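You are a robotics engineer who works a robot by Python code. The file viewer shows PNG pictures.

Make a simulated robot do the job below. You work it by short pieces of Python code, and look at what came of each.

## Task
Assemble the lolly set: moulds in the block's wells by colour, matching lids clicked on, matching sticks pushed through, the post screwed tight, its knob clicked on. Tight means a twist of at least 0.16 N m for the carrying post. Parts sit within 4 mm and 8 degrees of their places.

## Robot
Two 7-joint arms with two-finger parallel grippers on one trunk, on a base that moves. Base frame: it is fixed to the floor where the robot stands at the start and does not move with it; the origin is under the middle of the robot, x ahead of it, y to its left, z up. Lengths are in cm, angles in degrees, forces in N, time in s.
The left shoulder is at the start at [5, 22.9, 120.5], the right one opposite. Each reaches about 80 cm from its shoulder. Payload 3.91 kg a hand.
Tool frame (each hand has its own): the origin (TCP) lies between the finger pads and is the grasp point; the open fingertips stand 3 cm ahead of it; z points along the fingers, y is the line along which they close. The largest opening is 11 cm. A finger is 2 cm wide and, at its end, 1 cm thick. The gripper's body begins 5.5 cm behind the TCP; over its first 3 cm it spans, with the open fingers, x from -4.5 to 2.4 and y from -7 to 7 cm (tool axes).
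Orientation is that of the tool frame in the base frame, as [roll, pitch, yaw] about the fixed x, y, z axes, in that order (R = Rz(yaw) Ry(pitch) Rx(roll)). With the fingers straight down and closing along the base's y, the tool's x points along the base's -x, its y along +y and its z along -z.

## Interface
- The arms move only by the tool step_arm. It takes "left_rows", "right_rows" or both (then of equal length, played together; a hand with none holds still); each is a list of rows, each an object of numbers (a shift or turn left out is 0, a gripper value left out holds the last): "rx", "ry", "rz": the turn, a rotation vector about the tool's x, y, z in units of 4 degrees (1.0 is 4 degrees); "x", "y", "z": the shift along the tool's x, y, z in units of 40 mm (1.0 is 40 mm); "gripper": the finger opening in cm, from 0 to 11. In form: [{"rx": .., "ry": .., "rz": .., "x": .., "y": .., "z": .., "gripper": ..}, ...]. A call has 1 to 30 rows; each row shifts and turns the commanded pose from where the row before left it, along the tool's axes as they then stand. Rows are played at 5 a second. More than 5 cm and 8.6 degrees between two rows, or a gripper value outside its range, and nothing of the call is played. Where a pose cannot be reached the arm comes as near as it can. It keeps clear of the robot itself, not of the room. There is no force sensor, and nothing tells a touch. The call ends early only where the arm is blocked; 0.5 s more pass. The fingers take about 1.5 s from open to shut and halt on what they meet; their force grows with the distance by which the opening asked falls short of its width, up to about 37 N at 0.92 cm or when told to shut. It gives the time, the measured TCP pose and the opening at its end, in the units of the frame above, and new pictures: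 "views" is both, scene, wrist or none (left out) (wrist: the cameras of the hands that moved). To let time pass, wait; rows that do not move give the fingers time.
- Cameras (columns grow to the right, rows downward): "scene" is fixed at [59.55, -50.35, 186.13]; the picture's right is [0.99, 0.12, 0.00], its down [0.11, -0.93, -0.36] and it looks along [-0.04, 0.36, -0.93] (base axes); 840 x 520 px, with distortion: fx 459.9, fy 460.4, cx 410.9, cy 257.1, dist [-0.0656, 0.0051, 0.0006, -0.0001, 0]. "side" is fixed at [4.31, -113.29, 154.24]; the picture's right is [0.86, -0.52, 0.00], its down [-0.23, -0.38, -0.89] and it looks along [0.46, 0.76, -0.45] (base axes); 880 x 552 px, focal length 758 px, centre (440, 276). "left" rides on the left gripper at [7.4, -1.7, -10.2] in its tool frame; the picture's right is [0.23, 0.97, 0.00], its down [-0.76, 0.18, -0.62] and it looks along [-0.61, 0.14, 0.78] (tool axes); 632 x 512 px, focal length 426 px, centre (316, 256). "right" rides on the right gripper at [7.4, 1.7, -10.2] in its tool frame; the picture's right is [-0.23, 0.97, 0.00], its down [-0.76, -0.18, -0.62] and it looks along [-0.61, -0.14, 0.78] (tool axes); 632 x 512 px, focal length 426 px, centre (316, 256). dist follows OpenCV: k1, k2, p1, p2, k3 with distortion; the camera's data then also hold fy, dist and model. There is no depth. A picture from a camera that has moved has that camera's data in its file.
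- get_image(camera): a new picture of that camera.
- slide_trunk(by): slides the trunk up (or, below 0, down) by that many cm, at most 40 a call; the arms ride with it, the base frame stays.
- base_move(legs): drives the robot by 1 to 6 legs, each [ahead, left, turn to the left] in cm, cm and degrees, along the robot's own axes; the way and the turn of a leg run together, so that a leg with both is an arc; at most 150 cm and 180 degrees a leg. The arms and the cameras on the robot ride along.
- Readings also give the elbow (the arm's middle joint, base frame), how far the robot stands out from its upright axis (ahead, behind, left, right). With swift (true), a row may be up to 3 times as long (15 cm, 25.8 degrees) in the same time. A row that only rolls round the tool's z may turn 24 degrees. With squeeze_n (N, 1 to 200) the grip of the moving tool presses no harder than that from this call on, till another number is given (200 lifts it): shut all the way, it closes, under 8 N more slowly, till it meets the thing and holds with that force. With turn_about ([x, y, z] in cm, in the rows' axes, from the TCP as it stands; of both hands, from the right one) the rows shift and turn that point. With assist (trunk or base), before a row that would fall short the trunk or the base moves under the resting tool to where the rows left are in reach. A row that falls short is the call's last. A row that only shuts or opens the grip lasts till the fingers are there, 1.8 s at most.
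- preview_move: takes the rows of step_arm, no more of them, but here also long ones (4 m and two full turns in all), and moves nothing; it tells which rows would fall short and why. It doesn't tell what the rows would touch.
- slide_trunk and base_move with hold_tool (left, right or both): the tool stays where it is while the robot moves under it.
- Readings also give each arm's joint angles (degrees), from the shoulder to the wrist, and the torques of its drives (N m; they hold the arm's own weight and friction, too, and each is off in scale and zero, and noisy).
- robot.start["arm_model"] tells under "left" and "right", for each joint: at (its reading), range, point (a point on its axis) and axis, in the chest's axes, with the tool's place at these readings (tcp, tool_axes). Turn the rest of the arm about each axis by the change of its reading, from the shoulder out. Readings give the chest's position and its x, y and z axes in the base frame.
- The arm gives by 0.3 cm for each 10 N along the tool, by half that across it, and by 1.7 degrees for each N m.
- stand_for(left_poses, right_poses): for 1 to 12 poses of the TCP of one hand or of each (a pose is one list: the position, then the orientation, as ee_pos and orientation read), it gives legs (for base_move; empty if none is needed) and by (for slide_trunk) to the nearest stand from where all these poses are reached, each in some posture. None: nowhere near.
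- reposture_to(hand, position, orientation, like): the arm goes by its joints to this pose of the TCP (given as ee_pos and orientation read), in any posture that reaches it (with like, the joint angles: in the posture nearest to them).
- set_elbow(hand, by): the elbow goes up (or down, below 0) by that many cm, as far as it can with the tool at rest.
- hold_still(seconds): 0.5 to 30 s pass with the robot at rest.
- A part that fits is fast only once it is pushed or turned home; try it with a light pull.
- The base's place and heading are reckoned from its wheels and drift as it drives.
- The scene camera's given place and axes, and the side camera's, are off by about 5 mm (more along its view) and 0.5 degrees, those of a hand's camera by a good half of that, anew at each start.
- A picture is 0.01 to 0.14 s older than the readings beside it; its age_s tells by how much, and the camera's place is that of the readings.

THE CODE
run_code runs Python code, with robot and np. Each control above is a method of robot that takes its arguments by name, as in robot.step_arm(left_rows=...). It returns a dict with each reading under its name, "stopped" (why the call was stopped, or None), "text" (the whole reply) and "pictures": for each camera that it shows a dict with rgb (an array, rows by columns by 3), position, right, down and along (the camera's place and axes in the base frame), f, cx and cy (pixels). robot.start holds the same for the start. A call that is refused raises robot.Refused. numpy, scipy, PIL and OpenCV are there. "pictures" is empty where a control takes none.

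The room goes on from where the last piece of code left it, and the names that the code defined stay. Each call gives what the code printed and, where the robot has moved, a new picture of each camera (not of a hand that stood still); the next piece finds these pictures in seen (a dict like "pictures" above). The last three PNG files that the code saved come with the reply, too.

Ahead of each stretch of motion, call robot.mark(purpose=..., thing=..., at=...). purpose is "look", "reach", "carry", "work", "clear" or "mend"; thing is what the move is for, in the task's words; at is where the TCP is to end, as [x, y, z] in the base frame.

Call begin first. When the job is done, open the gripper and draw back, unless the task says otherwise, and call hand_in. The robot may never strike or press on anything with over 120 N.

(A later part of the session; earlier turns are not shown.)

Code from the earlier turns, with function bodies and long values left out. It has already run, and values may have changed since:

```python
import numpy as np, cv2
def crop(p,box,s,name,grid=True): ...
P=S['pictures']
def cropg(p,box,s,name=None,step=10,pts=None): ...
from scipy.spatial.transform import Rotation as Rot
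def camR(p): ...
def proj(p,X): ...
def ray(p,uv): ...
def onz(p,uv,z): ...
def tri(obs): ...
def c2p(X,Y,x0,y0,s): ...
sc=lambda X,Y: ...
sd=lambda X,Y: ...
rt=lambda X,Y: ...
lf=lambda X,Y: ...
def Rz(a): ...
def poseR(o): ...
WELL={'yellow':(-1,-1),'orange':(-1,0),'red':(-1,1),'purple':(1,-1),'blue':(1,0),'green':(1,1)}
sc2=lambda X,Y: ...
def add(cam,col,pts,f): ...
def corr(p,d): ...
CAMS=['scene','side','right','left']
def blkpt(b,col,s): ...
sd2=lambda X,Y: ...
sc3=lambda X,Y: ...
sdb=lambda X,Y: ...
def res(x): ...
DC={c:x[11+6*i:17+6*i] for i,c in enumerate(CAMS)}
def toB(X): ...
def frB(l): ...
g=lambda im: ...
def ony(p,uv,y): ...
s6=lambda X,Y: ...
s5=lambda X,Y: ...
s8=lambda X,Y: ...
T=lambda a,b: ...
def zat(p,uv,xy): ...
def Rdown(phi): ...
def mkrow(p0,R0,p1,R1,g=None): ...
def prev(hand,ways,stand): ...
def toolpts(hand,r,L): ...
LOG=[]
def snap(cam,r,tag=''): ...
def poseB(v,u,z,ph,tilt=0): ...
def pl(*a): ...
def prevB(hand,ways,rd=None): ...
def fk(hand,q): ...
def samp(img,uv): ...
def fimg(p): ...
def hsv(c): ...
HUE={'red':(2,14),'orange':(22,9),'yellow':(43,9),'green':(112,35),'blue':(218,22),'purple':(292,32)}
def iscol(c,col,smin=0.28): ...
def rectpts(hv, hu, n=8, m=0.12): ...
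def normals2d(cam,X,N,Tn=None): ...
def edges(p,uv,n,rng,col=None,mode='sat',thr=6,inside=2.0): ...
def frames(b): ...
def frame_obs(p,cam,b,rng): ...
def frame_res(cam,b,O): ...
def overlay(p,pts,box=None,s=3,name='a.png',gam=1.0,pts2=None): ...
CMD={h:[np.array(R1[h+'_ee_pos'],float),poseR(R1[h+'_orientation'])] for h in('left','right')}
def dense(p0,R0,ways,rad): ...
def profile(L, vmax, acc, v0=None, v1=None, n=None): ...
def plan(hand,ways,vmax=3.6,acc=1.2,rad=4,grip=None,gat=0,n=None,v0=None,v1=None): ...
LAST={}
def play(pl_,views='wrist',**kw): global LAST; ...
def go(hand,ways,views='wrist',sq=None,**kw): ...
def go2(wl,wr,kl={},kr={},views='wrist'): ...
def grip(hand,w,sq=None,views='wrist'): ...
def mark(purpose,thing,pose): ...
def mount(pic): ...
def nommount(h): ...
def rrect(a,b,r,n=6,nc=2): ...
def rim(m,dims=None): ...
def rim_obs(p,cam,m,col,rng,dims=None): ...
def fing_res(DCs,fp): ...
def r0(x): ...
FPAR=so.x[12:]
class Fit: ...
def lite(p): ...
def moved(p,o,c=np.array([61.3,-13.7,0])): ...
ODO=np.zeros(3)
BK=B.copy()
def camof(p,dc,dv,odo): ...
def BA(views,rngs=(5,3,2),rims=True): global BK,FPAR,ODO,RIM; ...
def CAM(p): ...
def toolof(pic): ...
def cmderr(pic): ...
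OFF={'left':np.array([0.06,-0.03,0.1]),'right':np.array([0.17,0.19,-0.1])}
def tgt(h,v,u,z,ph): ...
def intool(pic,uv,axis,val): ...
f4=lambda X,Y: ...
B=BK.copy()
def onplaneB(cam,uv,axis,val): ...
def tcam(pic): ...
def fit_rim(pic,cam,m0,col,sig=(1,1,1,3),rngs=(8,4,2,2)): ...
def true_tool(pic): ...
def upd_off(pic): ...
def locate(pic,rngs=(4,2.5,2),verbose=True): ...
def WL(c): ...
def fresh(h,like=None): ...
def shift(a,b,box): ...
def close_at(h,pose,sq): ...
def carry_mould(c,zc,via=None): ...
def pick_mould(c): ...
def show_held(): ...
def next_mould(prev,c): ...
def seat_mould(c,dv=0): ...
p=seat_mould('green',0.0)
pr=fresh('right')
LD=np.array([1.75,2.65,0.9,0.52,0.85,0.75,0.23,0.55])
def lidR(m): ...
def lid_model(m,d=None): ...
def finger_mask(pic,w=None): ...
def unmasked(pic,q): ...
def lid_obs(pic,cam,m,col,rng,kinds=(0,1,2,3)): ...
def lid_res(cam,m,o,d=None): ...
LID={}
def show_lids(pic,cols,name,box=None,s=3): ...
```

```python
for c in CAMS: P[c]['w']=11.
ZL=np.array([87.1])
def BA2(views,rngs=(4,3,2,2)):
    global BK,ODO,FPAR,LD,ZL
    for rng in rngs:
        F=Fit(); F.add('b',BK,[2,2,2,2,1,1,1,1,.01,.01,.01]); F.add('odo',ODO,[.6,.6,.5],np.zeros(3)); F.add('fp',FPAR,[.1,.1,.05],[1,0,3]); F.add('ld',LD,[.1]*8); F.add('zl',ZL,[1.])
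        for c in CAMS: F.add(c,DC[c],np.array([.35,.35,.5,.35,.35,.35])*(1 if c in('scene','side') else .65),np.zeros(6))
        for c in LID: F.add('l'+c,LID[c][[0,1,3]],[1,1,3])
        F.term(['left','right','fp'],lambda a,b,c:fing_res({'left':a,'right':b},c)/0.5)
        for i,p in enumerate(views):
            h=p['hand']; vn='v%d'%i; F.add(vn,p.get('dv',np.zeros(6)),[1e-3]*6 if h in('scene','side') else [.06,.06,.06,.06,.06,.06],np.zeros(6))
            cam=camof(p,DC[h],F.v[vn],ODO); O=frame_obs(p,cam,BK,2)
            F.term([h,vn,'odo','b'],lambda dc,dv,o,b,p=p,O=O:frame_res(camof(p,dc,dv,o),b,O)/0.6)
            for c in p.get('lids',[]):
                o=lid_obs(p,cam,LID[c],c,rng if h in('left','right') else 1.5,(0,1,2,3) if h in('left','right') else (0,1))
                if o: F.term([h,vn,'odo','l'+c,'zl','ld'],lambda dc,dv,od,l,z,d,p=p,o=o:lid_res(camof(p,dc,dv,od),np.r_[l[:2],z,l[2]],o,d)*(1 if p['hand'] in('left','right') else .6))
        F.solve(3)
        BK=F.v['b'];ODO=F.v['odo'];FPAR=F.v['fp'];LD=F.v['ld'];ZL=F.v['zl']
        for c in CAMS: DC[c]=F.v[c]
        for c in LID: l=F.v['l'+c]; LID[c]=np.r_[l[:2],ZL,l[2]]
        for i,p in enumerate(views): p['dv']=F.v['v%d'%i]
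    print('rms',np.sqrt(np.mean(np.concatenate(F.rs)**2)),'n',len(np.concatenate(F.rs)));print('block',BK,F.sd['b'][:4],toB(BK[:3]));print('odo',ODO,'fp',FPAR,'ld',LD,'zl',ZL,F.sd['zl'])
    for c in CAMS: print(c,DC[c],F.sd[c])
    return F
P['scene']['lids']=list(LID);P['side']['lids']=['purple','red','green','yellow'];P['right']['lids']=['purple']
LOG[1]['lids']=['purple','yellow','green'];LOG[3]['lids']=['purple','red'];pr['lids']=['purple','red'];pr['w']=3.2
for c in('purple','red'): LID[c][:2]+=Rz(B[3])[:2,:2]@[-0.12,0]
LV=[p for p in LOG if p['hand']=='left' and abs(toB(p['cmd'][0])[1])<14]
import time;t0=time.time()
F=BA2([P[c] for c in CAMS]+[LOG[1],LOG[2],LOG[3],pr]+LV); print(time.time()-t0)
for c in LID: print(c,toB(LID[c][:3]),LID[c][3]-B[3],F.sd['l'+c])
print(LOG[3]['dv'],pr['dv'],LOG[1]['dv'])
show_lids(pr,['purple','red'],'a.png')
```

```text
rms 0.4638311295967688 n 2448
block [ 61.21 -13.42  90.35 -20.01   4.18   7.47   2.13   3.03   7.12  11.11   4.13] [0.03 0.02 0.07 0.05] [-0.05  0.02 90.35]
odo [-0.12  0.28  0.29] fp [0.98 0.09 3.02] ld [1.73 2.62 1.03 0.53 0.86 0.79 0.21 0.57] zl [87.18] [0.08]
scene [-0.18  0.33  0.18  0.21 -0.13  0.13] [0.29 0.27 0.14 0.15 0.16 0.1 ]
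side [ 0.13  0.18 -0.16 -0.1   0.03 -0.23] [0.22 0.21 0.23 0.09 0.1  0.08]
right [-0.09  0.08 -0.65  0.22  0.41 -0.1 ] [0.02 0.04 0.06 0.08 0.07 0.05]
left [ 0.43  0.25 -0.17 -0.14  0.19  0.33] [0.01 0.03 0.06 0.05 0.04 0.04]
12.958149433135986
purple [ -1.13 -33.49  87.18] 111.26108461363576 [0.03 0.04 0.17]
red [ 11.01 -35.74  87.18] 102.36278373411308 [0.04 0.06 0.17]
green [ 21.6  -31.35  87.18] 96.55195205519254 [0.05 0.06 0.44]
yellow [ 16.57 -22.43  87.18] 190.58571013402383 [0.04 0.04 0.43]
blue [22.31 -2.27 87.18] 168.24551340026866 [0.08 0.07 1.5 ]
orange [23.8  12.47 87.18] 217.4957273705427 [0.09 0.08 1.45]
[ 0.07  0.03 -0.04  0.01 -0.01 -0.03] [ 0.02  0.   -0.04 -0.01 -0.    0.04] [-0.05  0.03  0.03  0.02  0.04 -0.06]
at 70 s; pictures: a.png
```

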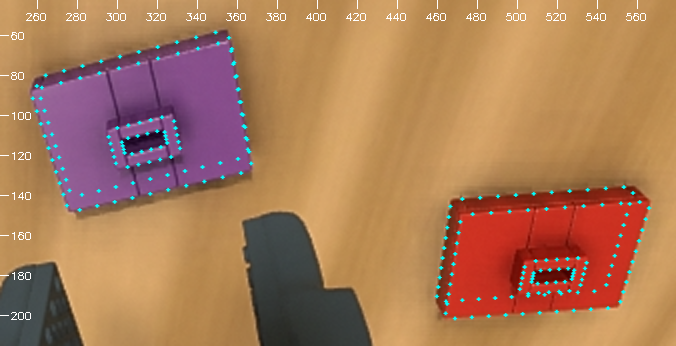

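```python
B=BK.copy()
RD=np.array([1.21,2.10,0.56,0.17])
def rim2(m,d=None):
    d=RD if d is None else d; X,N=rrect(d[0],d[1],d[2],8,3); R=Rz(m[3]); X=X@R.T+m[:3];N=N@R.T
    return np.r_[X,X+d[3]*N],np.r_[N,N],np.r_[np.zeros(len(X)),np.ones(len(X))]
def rim2_obs(pic,cam,m,col,rng,occ=None):
    X,N,K=rim2(m)
    if ((X-cam['position'])@cam['along']).min()<3: return None
    uv,n=normals2d(cam,X,N); view=cam['position']-X; view/=np.linalg.norm(view,axis=1)[:,None]; face=(view*N).sum(1)
    q,ok=edges(pic,uv,n,rng,None,'up',thr=5); q2,ok2=edges(pic,uv,n,rng,None,'abs',thr=8)
    q=np.where((K==0)[:,None],q,q2); ok=np.where(K==0,ok&(face>0.03),ok2&(face<-0.03))&unmasked(pic,uv)
    if occ is not None:
        i=np.clip(np.round(uv).astype(int),0,[631,511]); ok&=occ[i[:,1],i[:,0]]==0
    h=hsv(samp(fimg(pic),q+np.where(K==0,1.0,-1.5)[:,None]*n)); dh=np.abs((h[:,0]-HUE[col][0]+180)%360-180); ok&=(dh<HUE[col][1]+8)
    return (np.where(ok)[0],q[ok],n[ok]) if ok.sum()>=8 else None
def rim2_res(cam,m,o,d=None): return ((proj(cam,rim2(m,d)[0][o[0]])-o[1])*o[2]).sum(1)/0.5
def heldmask(pic,pts):
    M=np.zeros((512,632),np.uint8); cv2.fillConvexPoly(M,cv2.convexHull(np.round(proj(tcam(pic),pts)).astype(np.int32)),1); return cv2.dilate(M,np.ones((7,7),np.uint8))
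MW={c:np.r_[frB([*WL(c),95.42]),B[3]] for c in WELL}
tplaced=dict(orange=17.5,blue=27.5,red=37,purple=47.5,yellow=60,green=71)
ZR=np.array([95.42])
LVW=[p for p in LV if p['t']>17]
for rng in (5,3,2,1.5):
    F=Fit();F.add('zr',ZR,[.5]);F.add('rd',RD,[.05,.05,.05,.03]); used=[]
    for c in MW: F.add(c,MW[c][[0,1,3]],[.5,.5,2])
    for i,p in enumerate(LVW):
        cam=CAM(p); occ=heldmask(p,[(x,y,z) for x in(-1.4,1.4) for y in(-2.3,2.3) for z in(0.8,9.4)]) if p['w']<5 else None
        for c in MW:
            if p['t']>tplaced[c]:
                o=rim2_obs(p,cam,MW[c],c,rng,occ)
                if o and len(o[0])>=14: F.term([c,'zr','rd'],lambda l,z,d,cam=cam,o=o:rim2_res(cam,np.r_[l[:2],z,l[2]],o,d)); used.append((p['t'],c,len(o[0])))
    F.solve(4); ZR=F.v['zr'];RD=F.v['rd']
    for c in MW: l=F.v[c]; MW[c]=np.r_[l[:2],ZR,l[2]]
print(ZR,F.sd['zr'],RD,[(u,np.sqrt(np.mean(r**2)).round(2)) for u,r in zip(used,F.rs)])
for c in MW: print(c,toB(MW[c][:3])[:2]-WL(c),MW[c][3]-B[3],F.sd[c])
p=[p for p in LVW if p['t']==57.6][0]
overlay(p,np.concatenate([proj(CAM(p),rim2(MW[c])[0]) for c in('orange','red','purple')]),(200,100,632,330),3,'a.png')
```

```text
[95.36] [0.01] [1.19 2.08 0.52 0.2 ] [((34.5, 'orange', 44), np.float64(0.86)), ((35.9, 'orange', 31), np.float64(0.76)), ((45.2, 'blue', 28), np.float64(0.68)), ((46.6, 'blue', 15), np.float64(0.69)), ((57.6, 'orange', 39), np.float64(0.76)), ((57.6, 'red', 22), np.float64(0.81)), ((57.6, 'purple', 22), np.float64(0.45)), ((59.1, 'orange', 39), np.float64(0.55)), ((68.4, 'blue', 42), np.float64(0.47)), ((69.9, 'blue', 28), np.float64(0.86))]
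yellow [-0. -0.] 0.0 [0.5 0.5 2. ]
orange [-0.03  0.03] -0.15387920204386418 [0.   0.   0.12]
red [0.03 0.01] 0.8625788145755386 [0.01 0.01 0.5 ]
purple [ 0.06 -0.05] -0.06915480672095597 [0.01 0.01 0.49]
blue [0.02 0.05] 0.1385723128275167 [0.   0.   0.13]
green [0. 0.] 0.0 [0.5 0.5 2. ]
at 70 s; pictures: a.png
```

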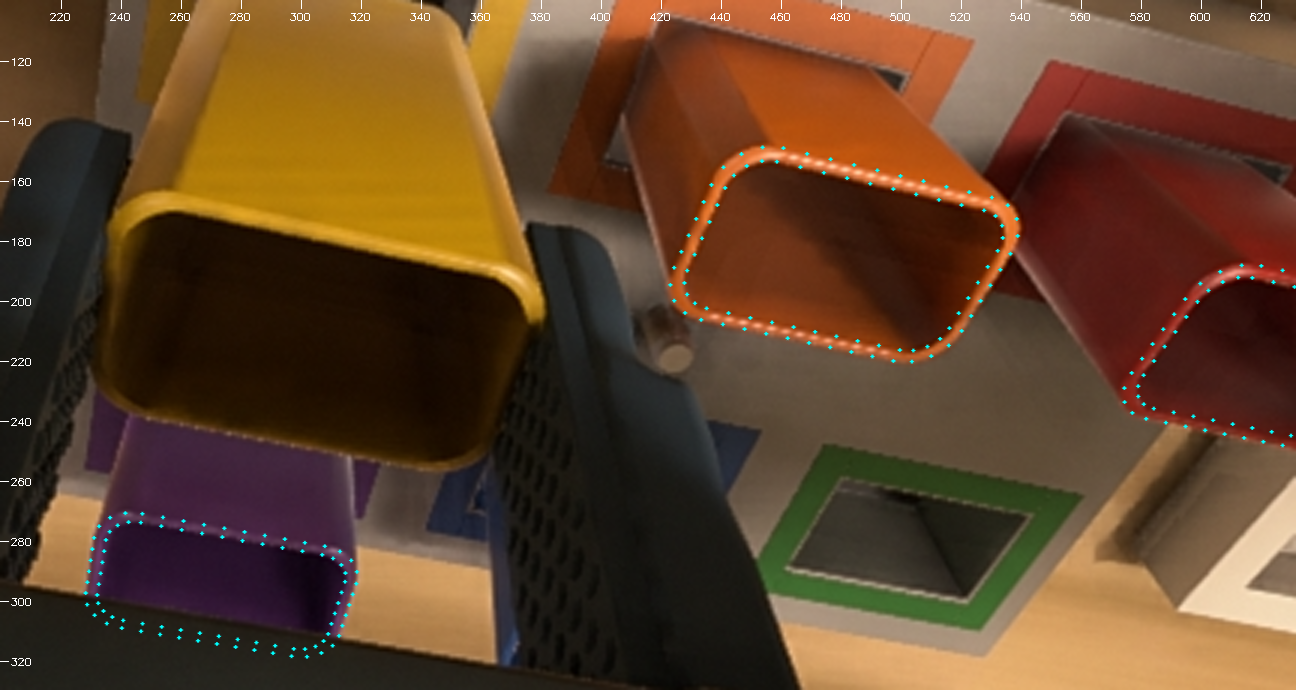

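```python
def LB(c): return np.r_[toB(LID[c][:3]),LID[c][3]-B[3]]
print(upd_off(pr),LB('purple'))
w0=CMD['left'][0].copy(); w0[2]=104
wl=[(w0,CMD['left'][1]),poseB(8,28,108,200)]
mark('clear','green mould',wl[-1])
grip('left',5.4,views='none')
v,u,z,ph=LB('purple')
wr=[tgt('right',v,u,z+3.02+0.45,ph)]
mark('reach','purple lid',wr[-1])
go2(wl,wr,dict(rad=4,grip=2.8,gat=7),dict(grip=2.8))
def lid_in_tool(pic,m0,col,sig=(.6,.6,.4,3,.3,.3),rngs=(9,5,3,2,2),kinds=(0,1,2,3)):
    # lid pose in a frame that has the tool's x, minus its y and minus its z (so z is up)
    cam=upcam(pic); m=np.array(m0,float)
    for rng in rngs:
        o=lid_obs(pic,cam,m,col,rng,kinds)
        F=Fit();F.add('m',m,sig,m0);F.term(['m'],lambda m:lid_res(cam,m,o));F.solve(5);m=F.v['m']
    print('lid in hand',m,'sd',F.sd['m'],'n',len(o[0]),'rms',np.sqrt(np.mean(F.rs[0]**2)).round(2))
    X=lid_model(m)[0]; overlay(pic,proj(cam,X[o[0]]),(190,80,450,270),4,'a.png',0.7,pts2=o[1])
    return m
FL=np.diag([1.,-1,-1])
def upcam(pic):
    c=tcam(pic); q=lite(c)
    for k in('position','right','down','along'): q[k]=FL@c[k]
    return q
def guess_in_tool(pic,l):
    p,R=toolof(pic); Ru=R@FL; return np.r_[Ru.T@(l[:3]-p),(l[3]-np.degrees(np.arctan2(Ru[1,0],Ru[0,0]))+90)%180-90,0,0]
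pic=LOG[-1]; m0=guess_in_tool(pic,LID['purple']); print(m0); m=lid_in_tool(pic,m0,'purple')
```

```text
[ 0.24  0.18 -0.03] [ -1.05 -33.51  87.18 111.3 ]
left t 70.9 at [ 4.25  7.42 95.84] err [ 0.16 -0.06  0.04] [ 0.2   0.3  -0.03] w 5.42 q [96.0, 16.9, -107.9, 90.7, 96.0, -74.0, 67.9] chest z 120.46
left t 73.6 at [  8.05  28.06 108.24] err [0.05 0.06 0.24] [ 0.03 -0.09  0.01] w 2.88 q [107.8, 43.2, -104.1, 88.2, 102.9, -88.8, 59.2] chest z 120.42
right t 73.6 at [ -1.1  -33.57  90.71] err [0.2  0.11 0.03] [-0.06 -0.13  0.01] w 2.83 q [67.2, 77.8, -85.0, 112.9, -101.5, 75.9, -70.9] chest z 120.42
[ 0.04 -0.14 -3.54  0.09  0.    0.  ]
lid in hand [ 0.01 -0.05 -3.5   0.3   0.01  0.02] sd [0.02 0.01 0.03 0.24 0.29 0.22] n 64 rms 0.58
at 74 s; pictures: scene, right, left, side, a.png
```

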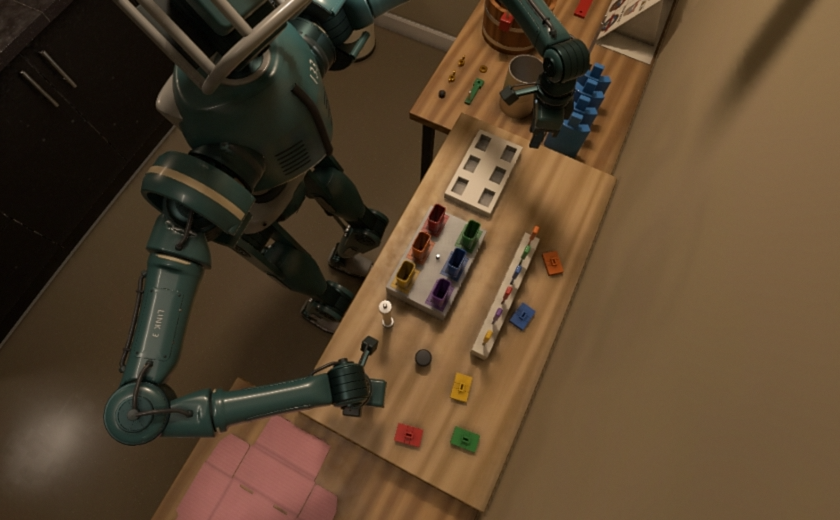

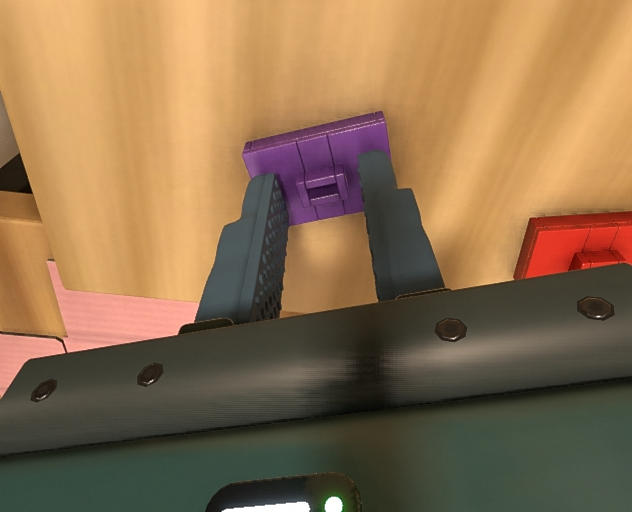

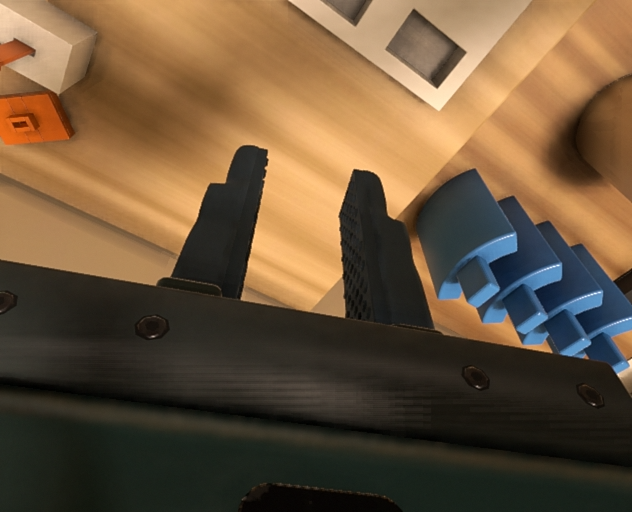

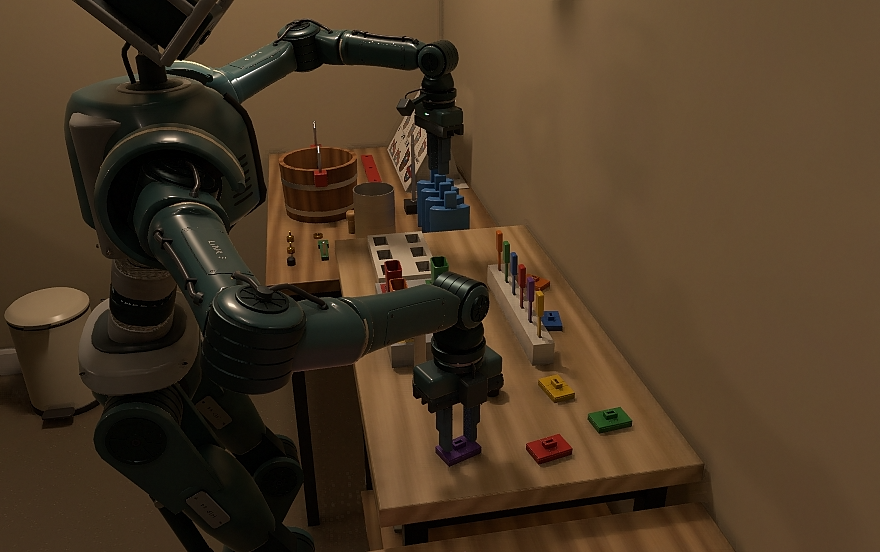

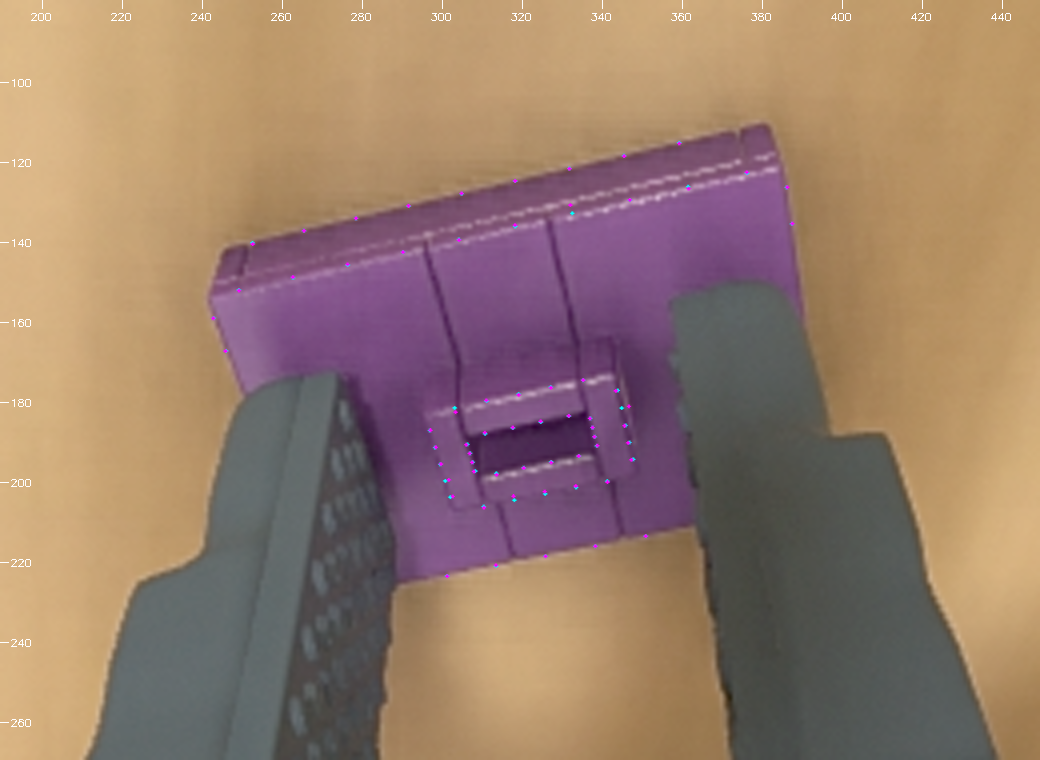

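```python
def rel(h,dx,dy,dz,dyaw=0):
    # shift in the tool's upright frame (x, -y, up) and turn about the vertical
    p,R=CMD[h]; return p+R@FL@np.array([dx,dy,dz]),Rz(dyaw)@R
def grip_lid(h,m,c):
    close_at(h,rel(h,m[0],m[1],m[2]+3.08,m[3]),35)
    mm=lid_in_tool(LOG[-1],np.array([0,0,-3.08,0,0,0]),c,rngs=(5,3,2,2)); return mm
mh=grip_lid('right',m,'purple')
assert 1.3<LAST['right_width']<1.9
```

```text
right t 74.2 at [ -1.05 -33.44  90.31] err [0.2  0.21 0.05] [-0.02 -0.22  0.11] w 1.67 q [66.8, 77.4, -85.2, 112.6, -101.9, 75.4, -71.2] chest z 120.42
lid in hand [-0.1  -0.02 -3.09  0.06 -0.03 -0.05] sd [0.01 0.01 0.03 0.24 0.28 0.23] n 55 rms 0.68
at 74 s; pictures: scene, right, side, a.png
```

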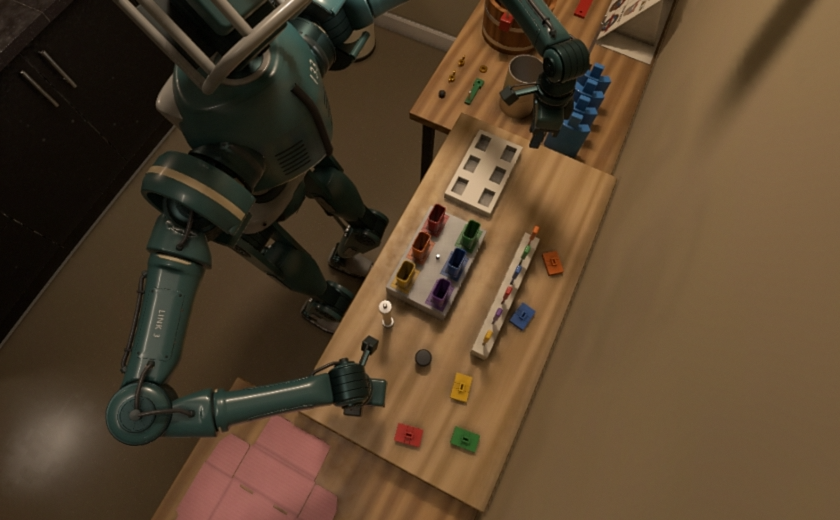

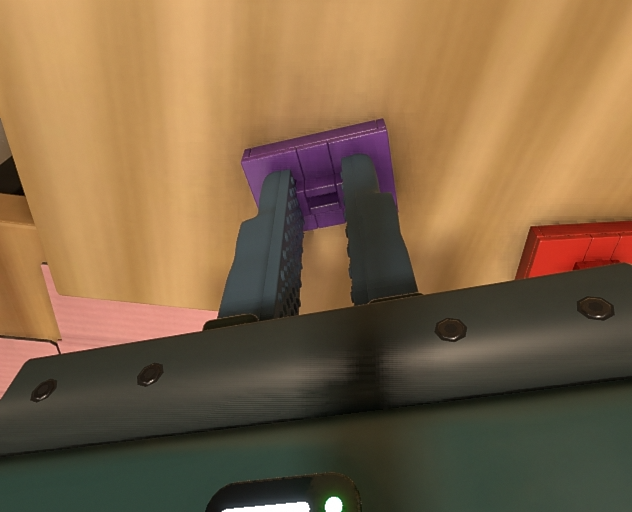

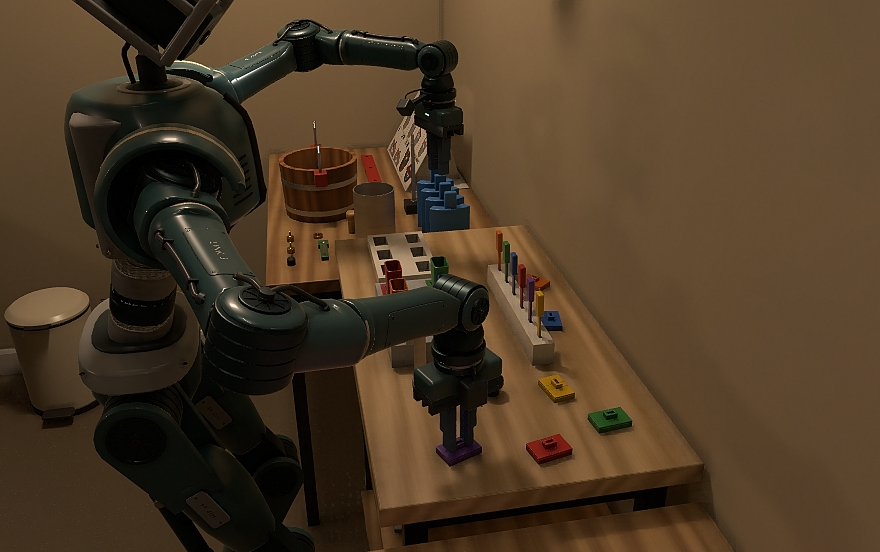

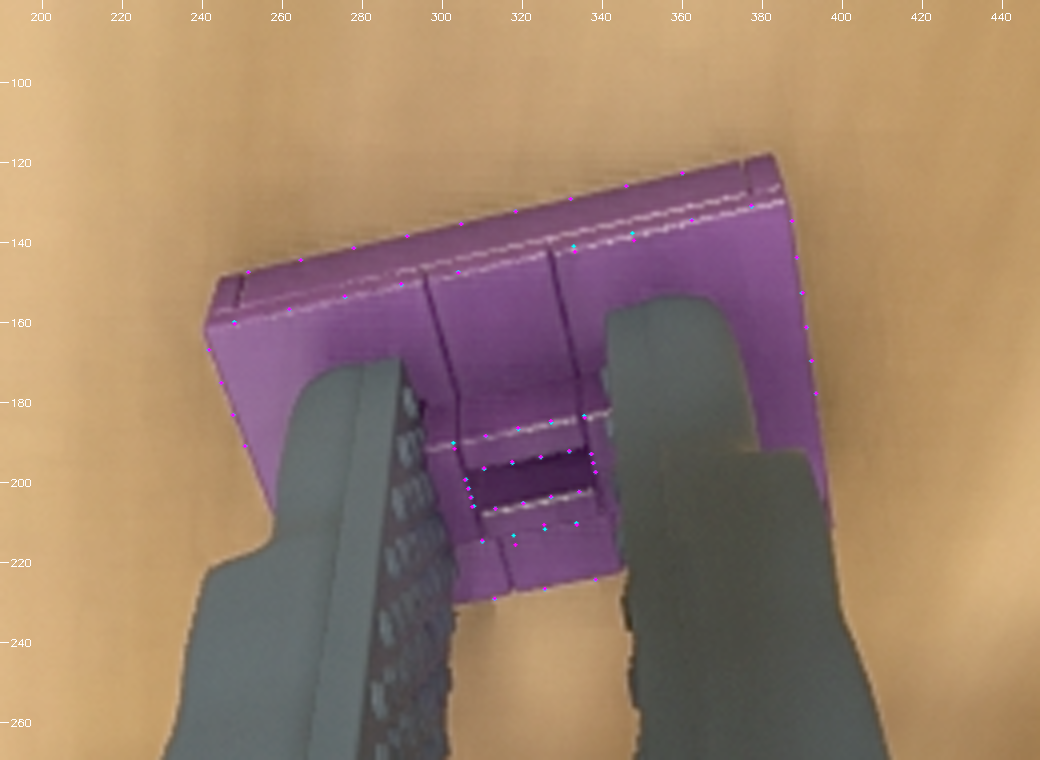

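```python
def MB(c): return np.r_[toB(MW[c][:3]),MW[c][3]-B[3]]
def carry_lid(h,c,mh,via,zc=103.5,hov=2.0,ph=180):
    v,u,z,a=MB(c); w0=CMD[h][0].copy(); w0[2]=zc
    d=Rz(ph)@np.r_[mh[:2],0]; zz=z-mh[2]+LD[2]+hov
    ways=[(w0,CMD[h][1])]+[tgt(h,*w) for w in via]+[tgt(h,v-d[0],u-d[1],zc,ph-mh[3]),tgt(h,v-d[0],u-d[1],zz,ph-mh[3])]
    a=plan(h,ways,vmax=3.2,acc=1.0,rad=4); t=robot.preview_move(**{h+'_rows':a[0]})['text']; assert t.startswith('every'),t
    mark('carry',c+' lid',tgt(h,v,u,z+3.4,ph)); play({h:a})
OFF['right']=np.array([0.2,0.18,0.0])
carry_lid('right','purple',mh,[(4.5,-21,103.5,148)])
def align_lid(h,c,mh,pic=None,rngs=(5,3,2,1.5)):
    pic=pic or LOG[-1]
    mh=lid_in_tool(pic,mh,c,sig=(.3,.3,.1,2,1,1),rngs=(3,2,2),kinds=(0,1,3))
    X=lid_model(mh)[0]; corners=np.array([(sx*LD[0],sy*LD[1],z) for sx in(-1,1) for sy in(-1,1) for z in(0,-LD[2])])@lidR(mh).T+mh[:3]
    occ=heldmask(pic,corners@FL); pic['dv']=np.zeros(6); M={k:MW[k].copy() for k in MW}
    for rng in rngs:
        cam=CAM(pic); O=frame_obs(pic,cam,BK,min(rng,4))
        O=[(k,i[ok],q[ok],n[ok]) for k,i,q,n in O for ok in [occ[q[:,1].round().astype(int),q[:,0].round().astype(int)]==0] if ok.sum()>2]
        F=Fit();F.add('v',pic['dv'],[.08]*3+[.07]*3,np.zeros(6));F.term(['v'],lambda dv:frame_res(camof(pic,DC[h],dv,ODO),BK,O)/0.6); ob={}
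        for k in OPEN:
            o=rim2_obs(pic,cam,M[k],k,rng,occ)
            if o: ob[k]=o; F.add(k,M[k],[.1,.1,.02,1],MW[k]); F.term(['v',k],lambda dv,m,o=o:rim2_res(camof(pic,DC[h],dv,ODO),m,o))
        F.solve(4); pic['dv']=F.v['v']
        for k in ob: M[k]=F.v[k]
    print('dv',pic['dv'],'frames',len(F.rs[0]),np.sqrt(np.mean(F.rs[0]**2)).round(2),{k:(len(ob[k][0]),((M[k]-MW[k])[:3]@Rz(B[3])).round(2).tolist(),round(M[k][3]-MW[k][3],2)) for k in ob})
    p,R=true_tool(pic); Ru=R@FL; lp=p+Ru@(mh[:3]+lidR(mh)@[0,0,-LD[2]]); yaw=np.degrees(np.arctan2(Ru[1,0],Ru[0,0]))+mh[3]
    e=M[c][:3]-lp; ey=(M[c][3]-yaw+90)%180-90; tilt=(Ru@lidR(mh))[:,2]@Rz(B[3])
    print('tool',toB(p),'off',(p-pic['cmd'][0])@Rz(B[3]),'to go (v,u,z)',e@Rz(B[3]),'yaw',round(ey,2),'tilt',np.degrees(tilt[:2]))
    cam=CAM(pic); overlay(pic,np.concatenate([proj(cam,rim2(M[k])[0][ob[k][0]]) for k in ob]+[proj(cam,frames(BK)[k][0][i]) for k,i,q,n in O]),(60,10,632,300),2,'b.png',0.7)
    for k in ob:
        if len(ob[k][0])>25: MW[k]=(MW[k]+M[k])/2
    return e,ey,mh
OPEN=list(WELL)
e,ey,mh=align_lid('right','purple',mh)
```

```text
right t 78.5 at [  4.1   -7.68 101.3 ] err [ 0.16  0.05 -0.17] [-0.   -0.2   0.06] w 1.67 q [82.6, 34.4, -80.8, 103.3, -95.0, 96.2, -107.8] chest z 120.41
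lid in hand [-0.09 -0.02 -3.08  0.12 -0.7  -0.74] sd [0.02 0.01 0.03 0.36 0.62 0.53] n 41 rms 0.76
dv [ 0.04  0.1   0.09  0.03 -0.03  0.04] frames 38 0.33 {'purple': (12, [-0.07, 0.07, -0.0], np.float64(-0.07)), 'blue': (41, [-0.03, -0.01, 0.01], np.float64(0.02))}
tool [  4.1   -7.69 101.49] off [0.15 0.04 0.02] to go (v,u,z) [-0.01  0.18 -2.03] yaw -0.21 tilt [ 0.51 -0.83]
at 78 s; pictures: scene, right, side, a.png, b.png
```

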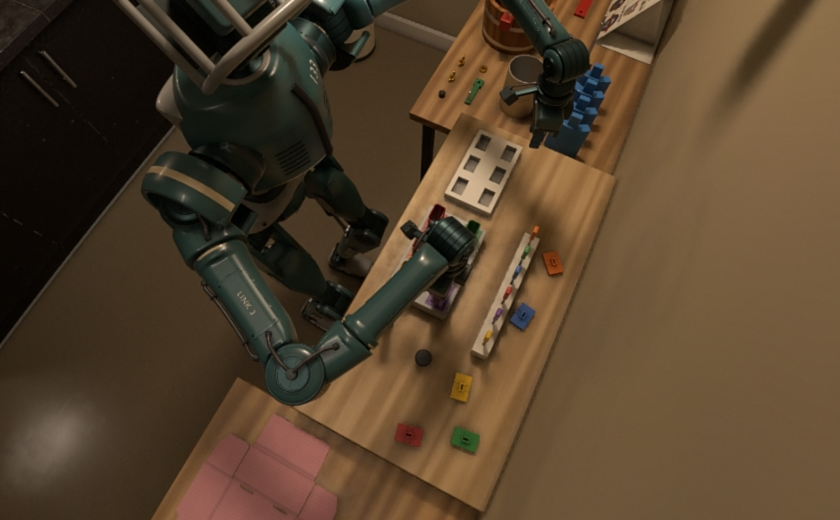

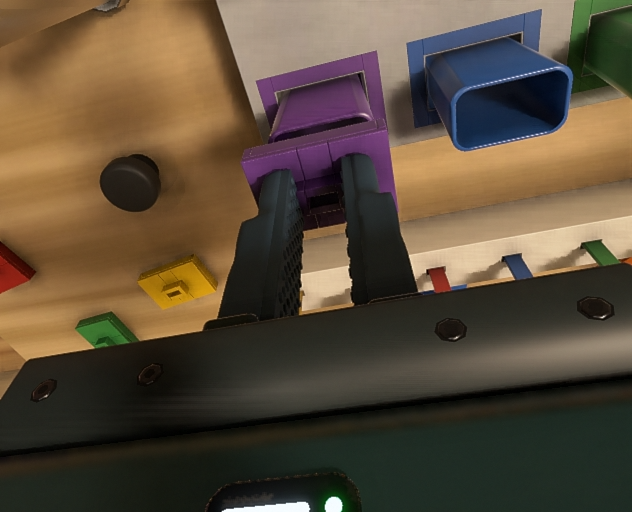

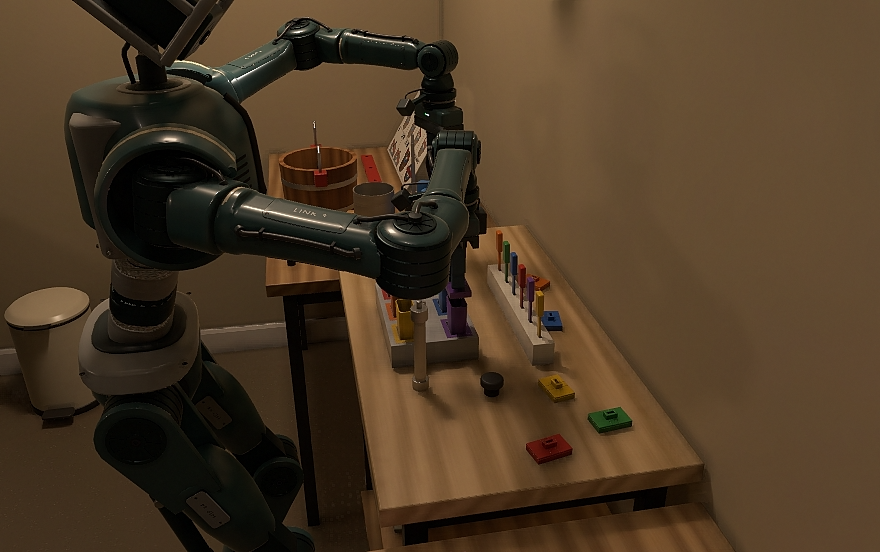

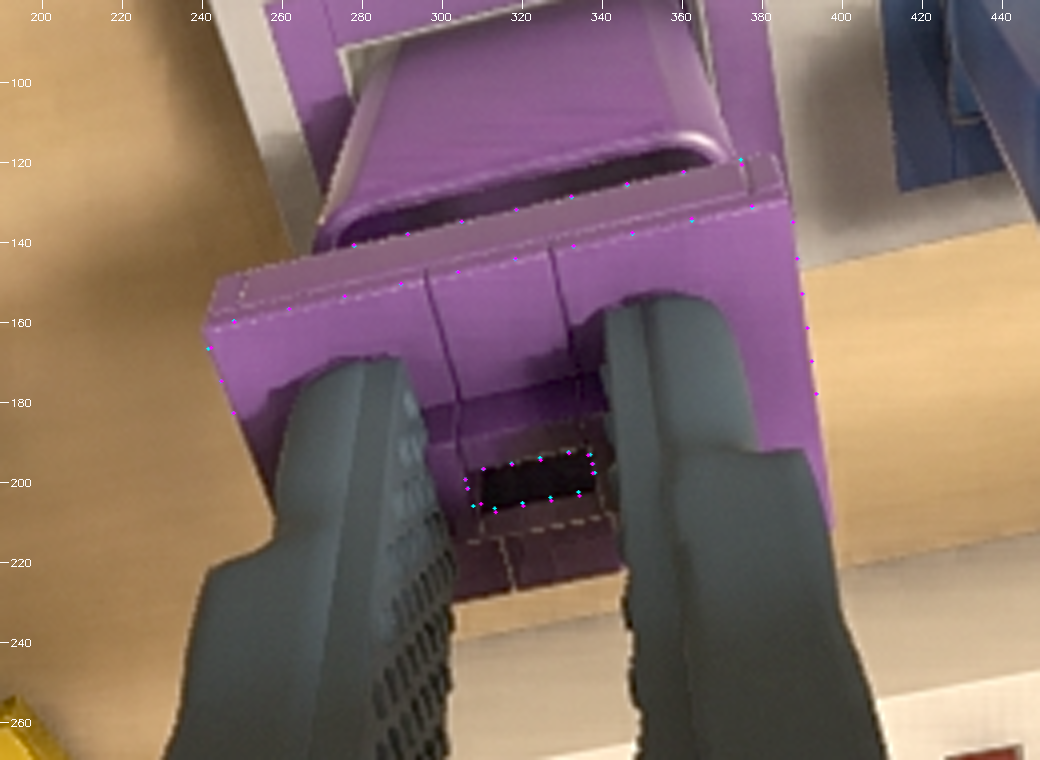

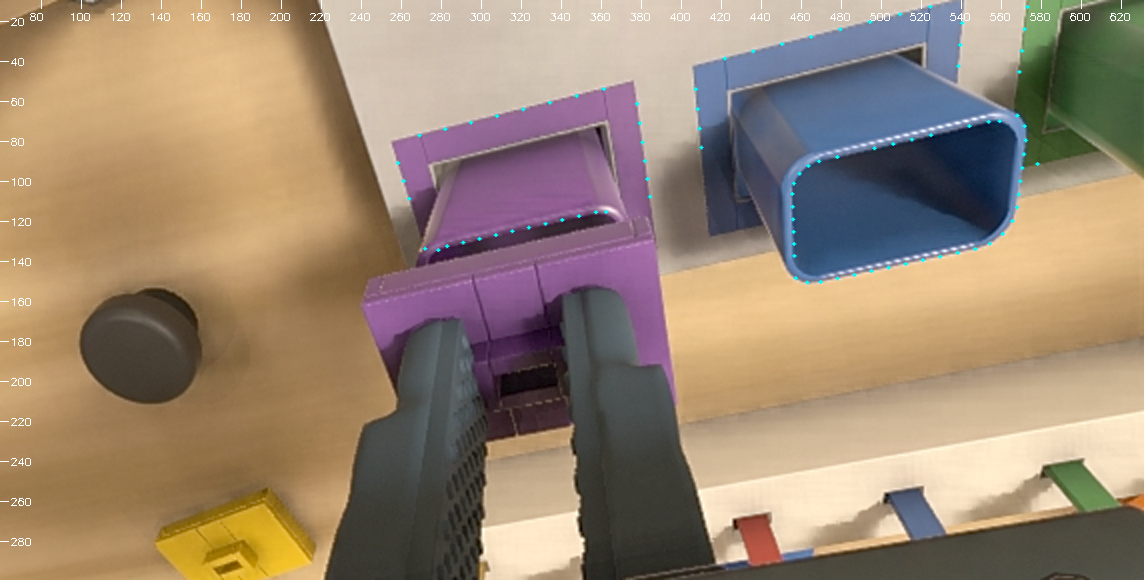

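```python
pic=LOG[-1]; cam=CAM(pic)
X,N,K=rim2(MW['purple']); a=overlay(pic,proj(cam,X),(250,60,400,160),8,'a.png',0.7)
print(MB('purple'))
```

```text
[ 4.25 -7.53 95.36 -0.07]
at 78 s; pictures: a.png
```

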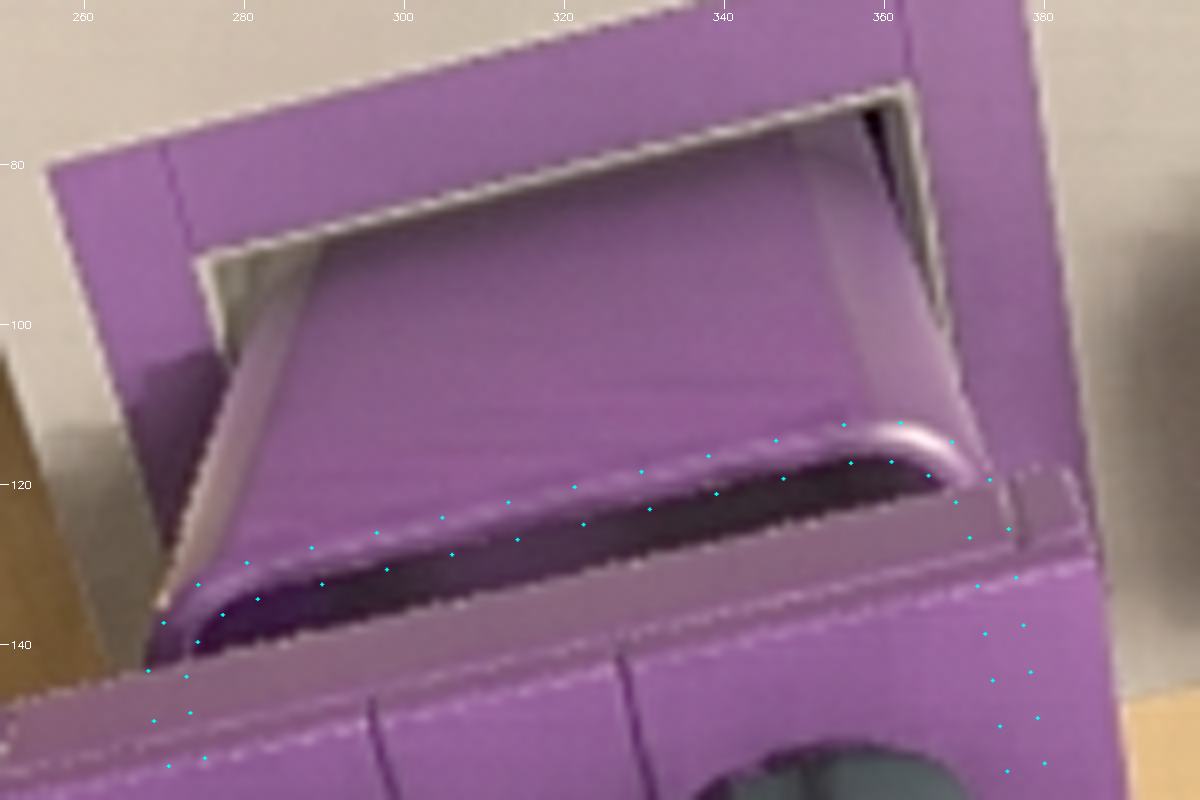

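```python
def relw(h,d,dyaw=0):
    p,R=CMD[h]; return p+Rz(B[3])@np.array(d,float),Rz(dyaw)@R
def lid_err(h,c,mh,pic=None):
    pic=pic or LOG[-1]
    corners=np.array([(sx*LD[0],sy*LD[1],z) for sx in(-1,1) for sy in(-1,1) for z in(0,-LD[2])])@lidR(mh).T+mh[:3]
    occ=heldmask(pic,corners@FL); pic['dv']=np.zeros(6)
    for rng in (5,3,2,1.5):
        cam=CAM(pic); O=frame_obs(pic,cam,BK,rng)
        O=[(k,i[ok],q[ok],n[ok]) for k,i,q,n in O for ok in [occ[q[:,1].round().astype(int),q[:,0].round().astype(int)]==0] if ok.sum()>2]
        F=Fit();F.add('v',pic['dv'],[.08]*3+[.07]*3,np.zeros(6));F.term(['v'],lambda dv:frame_res(camof(pic,DC[h],dv,ODO),BK,O)/0.6); ob={}
        if rng<=3:
            for k in OPEN:
                o=rim2_obs(pic,cam,MW[k],k,rng,occ)
                if o and len(o[0])>=20: ob[k]=o; F.add(k,MW[k],[.04,.04,.02,.5]); F.term(['v',k],lambda dv,m,o=o:rim2_res(camof(pic,DC[h],dv,ODO),m,o))
        F.solve(4); pic['dv']=F.v['v']
    p,R=true_tool(pic); Ru=R@FL; lp=p+Ru@(mh[:3]+lidR(mh)@[0,0,-LD[2]]); yaw=np.degrees(np.arctan2(Ru[1,0],Ru[0,0]))+mh[3]
    e=(MW[c][:3]-lp)@Rz(B[3]); ey=(MW[c][3]-yaw+90)%180-90
    print('dv',pic['dv'],'frames',len(F.rs[0]),np.sqrt(np.mean(F.rs[0]**2)).round(2),{k:(len(ob[k][0]),((F.v[k]-MW[k])[:3]@Rz(B[3])).round(2).tolist()) for k in ob})
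    print('tool',toB(p),'off',(p-pic['cmd'][0])@Rz(B[3]),'TO GO',e,'yaw',round(ey,2))
    cam=CAM(pic); overlay(pic,np.concatenate([proj(cam,rim2(MW[c])[0])]+[proj(cam,frames(BK)[k][0][i]) for k,i,q,n in O]),(170,20,470,220),4,'b.png',0.7)
    return e,ey
mh[4:]=0
e,ey=lid_err('right','purple',mh)
go('right',[relw('right',[e[0]-0.02,e[1],-0.6],ey),relw('right',[e[0]-0.02,e[1],e[2]+0.3],ey)],vmax=0.7,acc=0.4,rad=0.3)
e,ey=lid_err('right','purple',mh); print(LAST['right_joint torques'])
```

```text
dv [ 0.04  0.1   0.08  0.03 -0.03  0.04] frames 38 0.32 {'blue': (38, [-0.01, -0.0, 0.01])}
tool [  4.09  -7.69 101.49] off [0.15 0.04 0.02] TO GO [ 0.05  0.12 -2.03] yaw -0.14
right t 79.5 at [ 4.01 -7.53 99.57] err [ 0.04  0.08 -0.17] [-0.1  -0.2   0.21] w 1.67 q [80.9, 34.1, -81.9, 103.0, -96.8, 94.5, -107.8] chest z 120.41
dv [ 0.05  0.15 -0.01  0.05 -0.05  0.06] frames 36 0.41 {'blue': (38, [-0.01, -0.0, 0.01])}
tool [ 4.08 -7.46 99.71] off [ 0.1   0.15 -0.03] TO GO [ 0.07 -0.1  -0.25] yaw -0.06
[14.11, -0.11, 6.65, 0.87, -0.05, -0.22, 0.11]
at 80 s; pictures: scene, right, side, b.png
```

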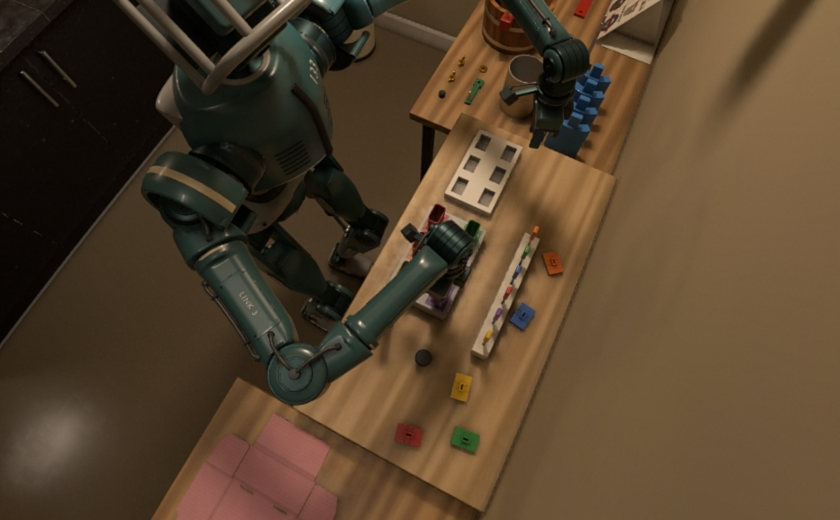

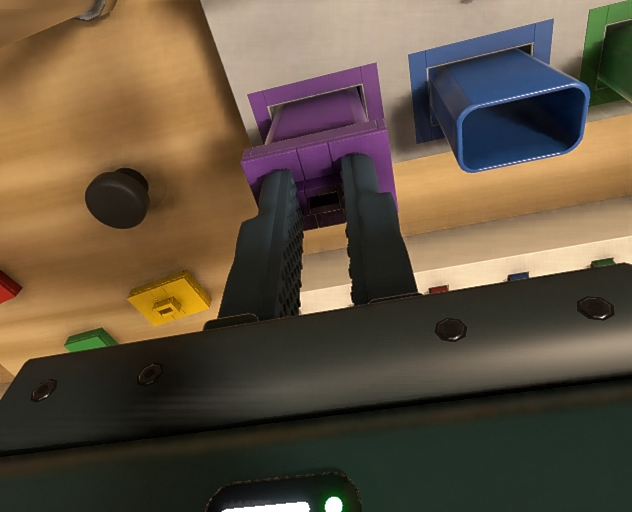

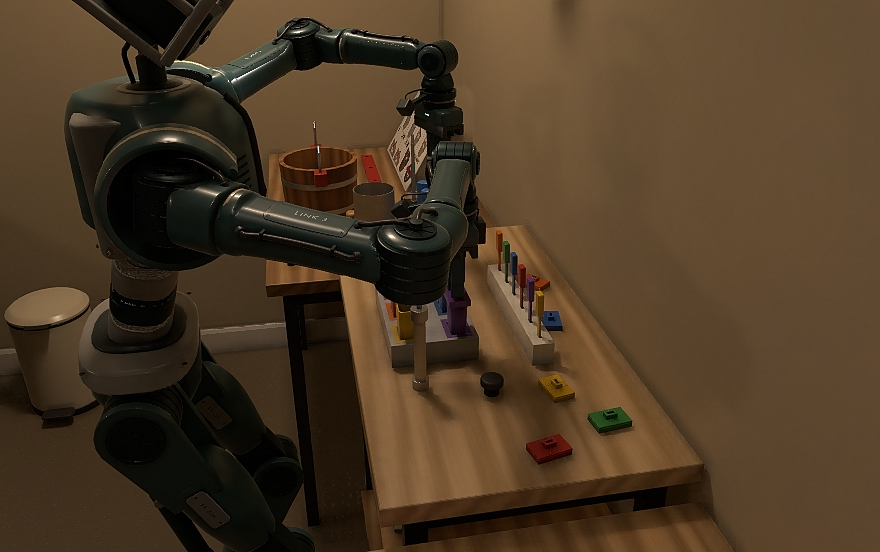

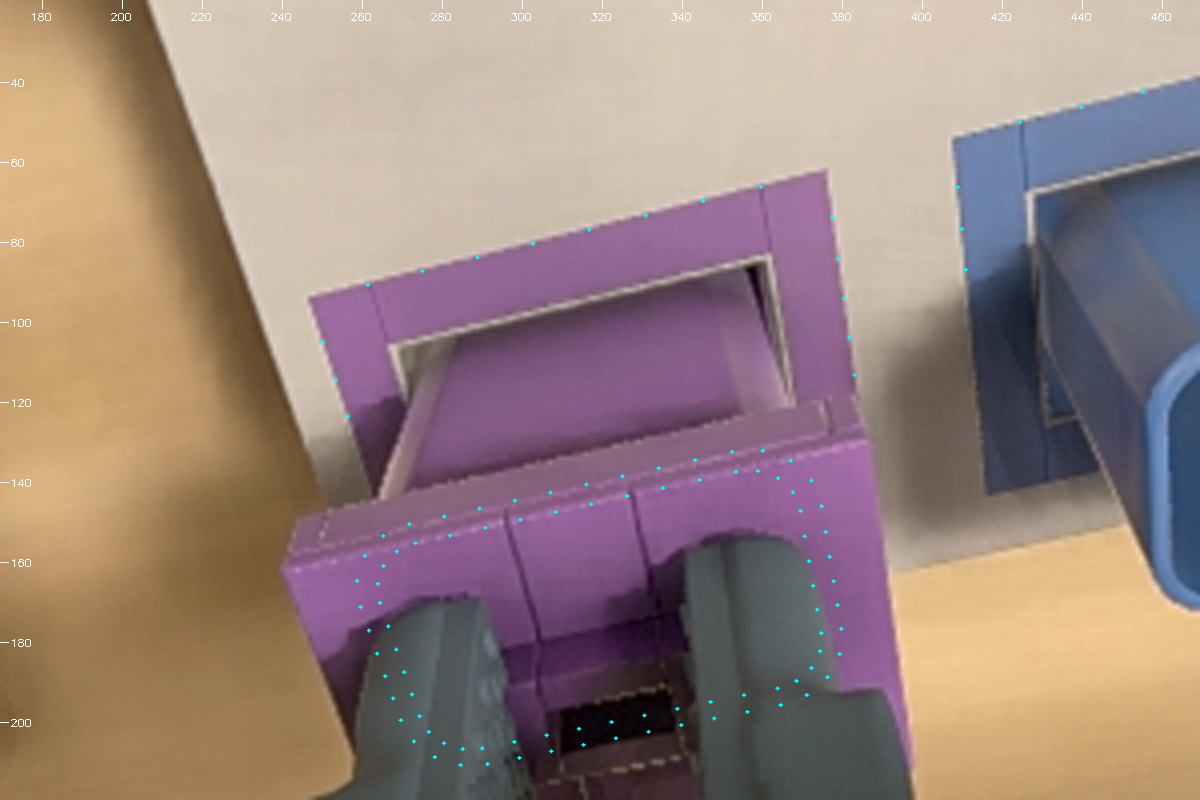

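```python
mark('work','purple lid',tgt('right',*MB('purple')[:2],98.7,180))
go('right',[relw('right',[0.05,-0.08,-0.12]),relw('right',[0.05,-0.08,-0.75])],vmax=0.25,acc=0.3,rad=0.05)
e,ey=lid_err('right','purple',mh); print(LAST['right_joint torques'])
```

```text
right t 80.8 at [ 3.98 -7.68 99.  ] err [-0.04  0.01  0.01] [-0.   -0.2   0.21] w 1.67 q [80.2, 34.3, -82.3, 102.9, -97.5, 93.8, -108.2] chest z 120.41
dv [ 0.03  0.11  0.01  0.03 -0.02 -0.01] frames 33 0.41 {'blue': (38, [-0.0, 0.0, 0.01])}
tool [ 4.17 -7.6  99.06] off [0.15 0.09 0.07] TO GO [-0.02  0.04  0.4 ] yaw -0.17
[13.93, 0.81, 7.02, 0.96, -0.03, -0.13, 0.12]
at 81 s; pictures: scene, right, side, b.png
```

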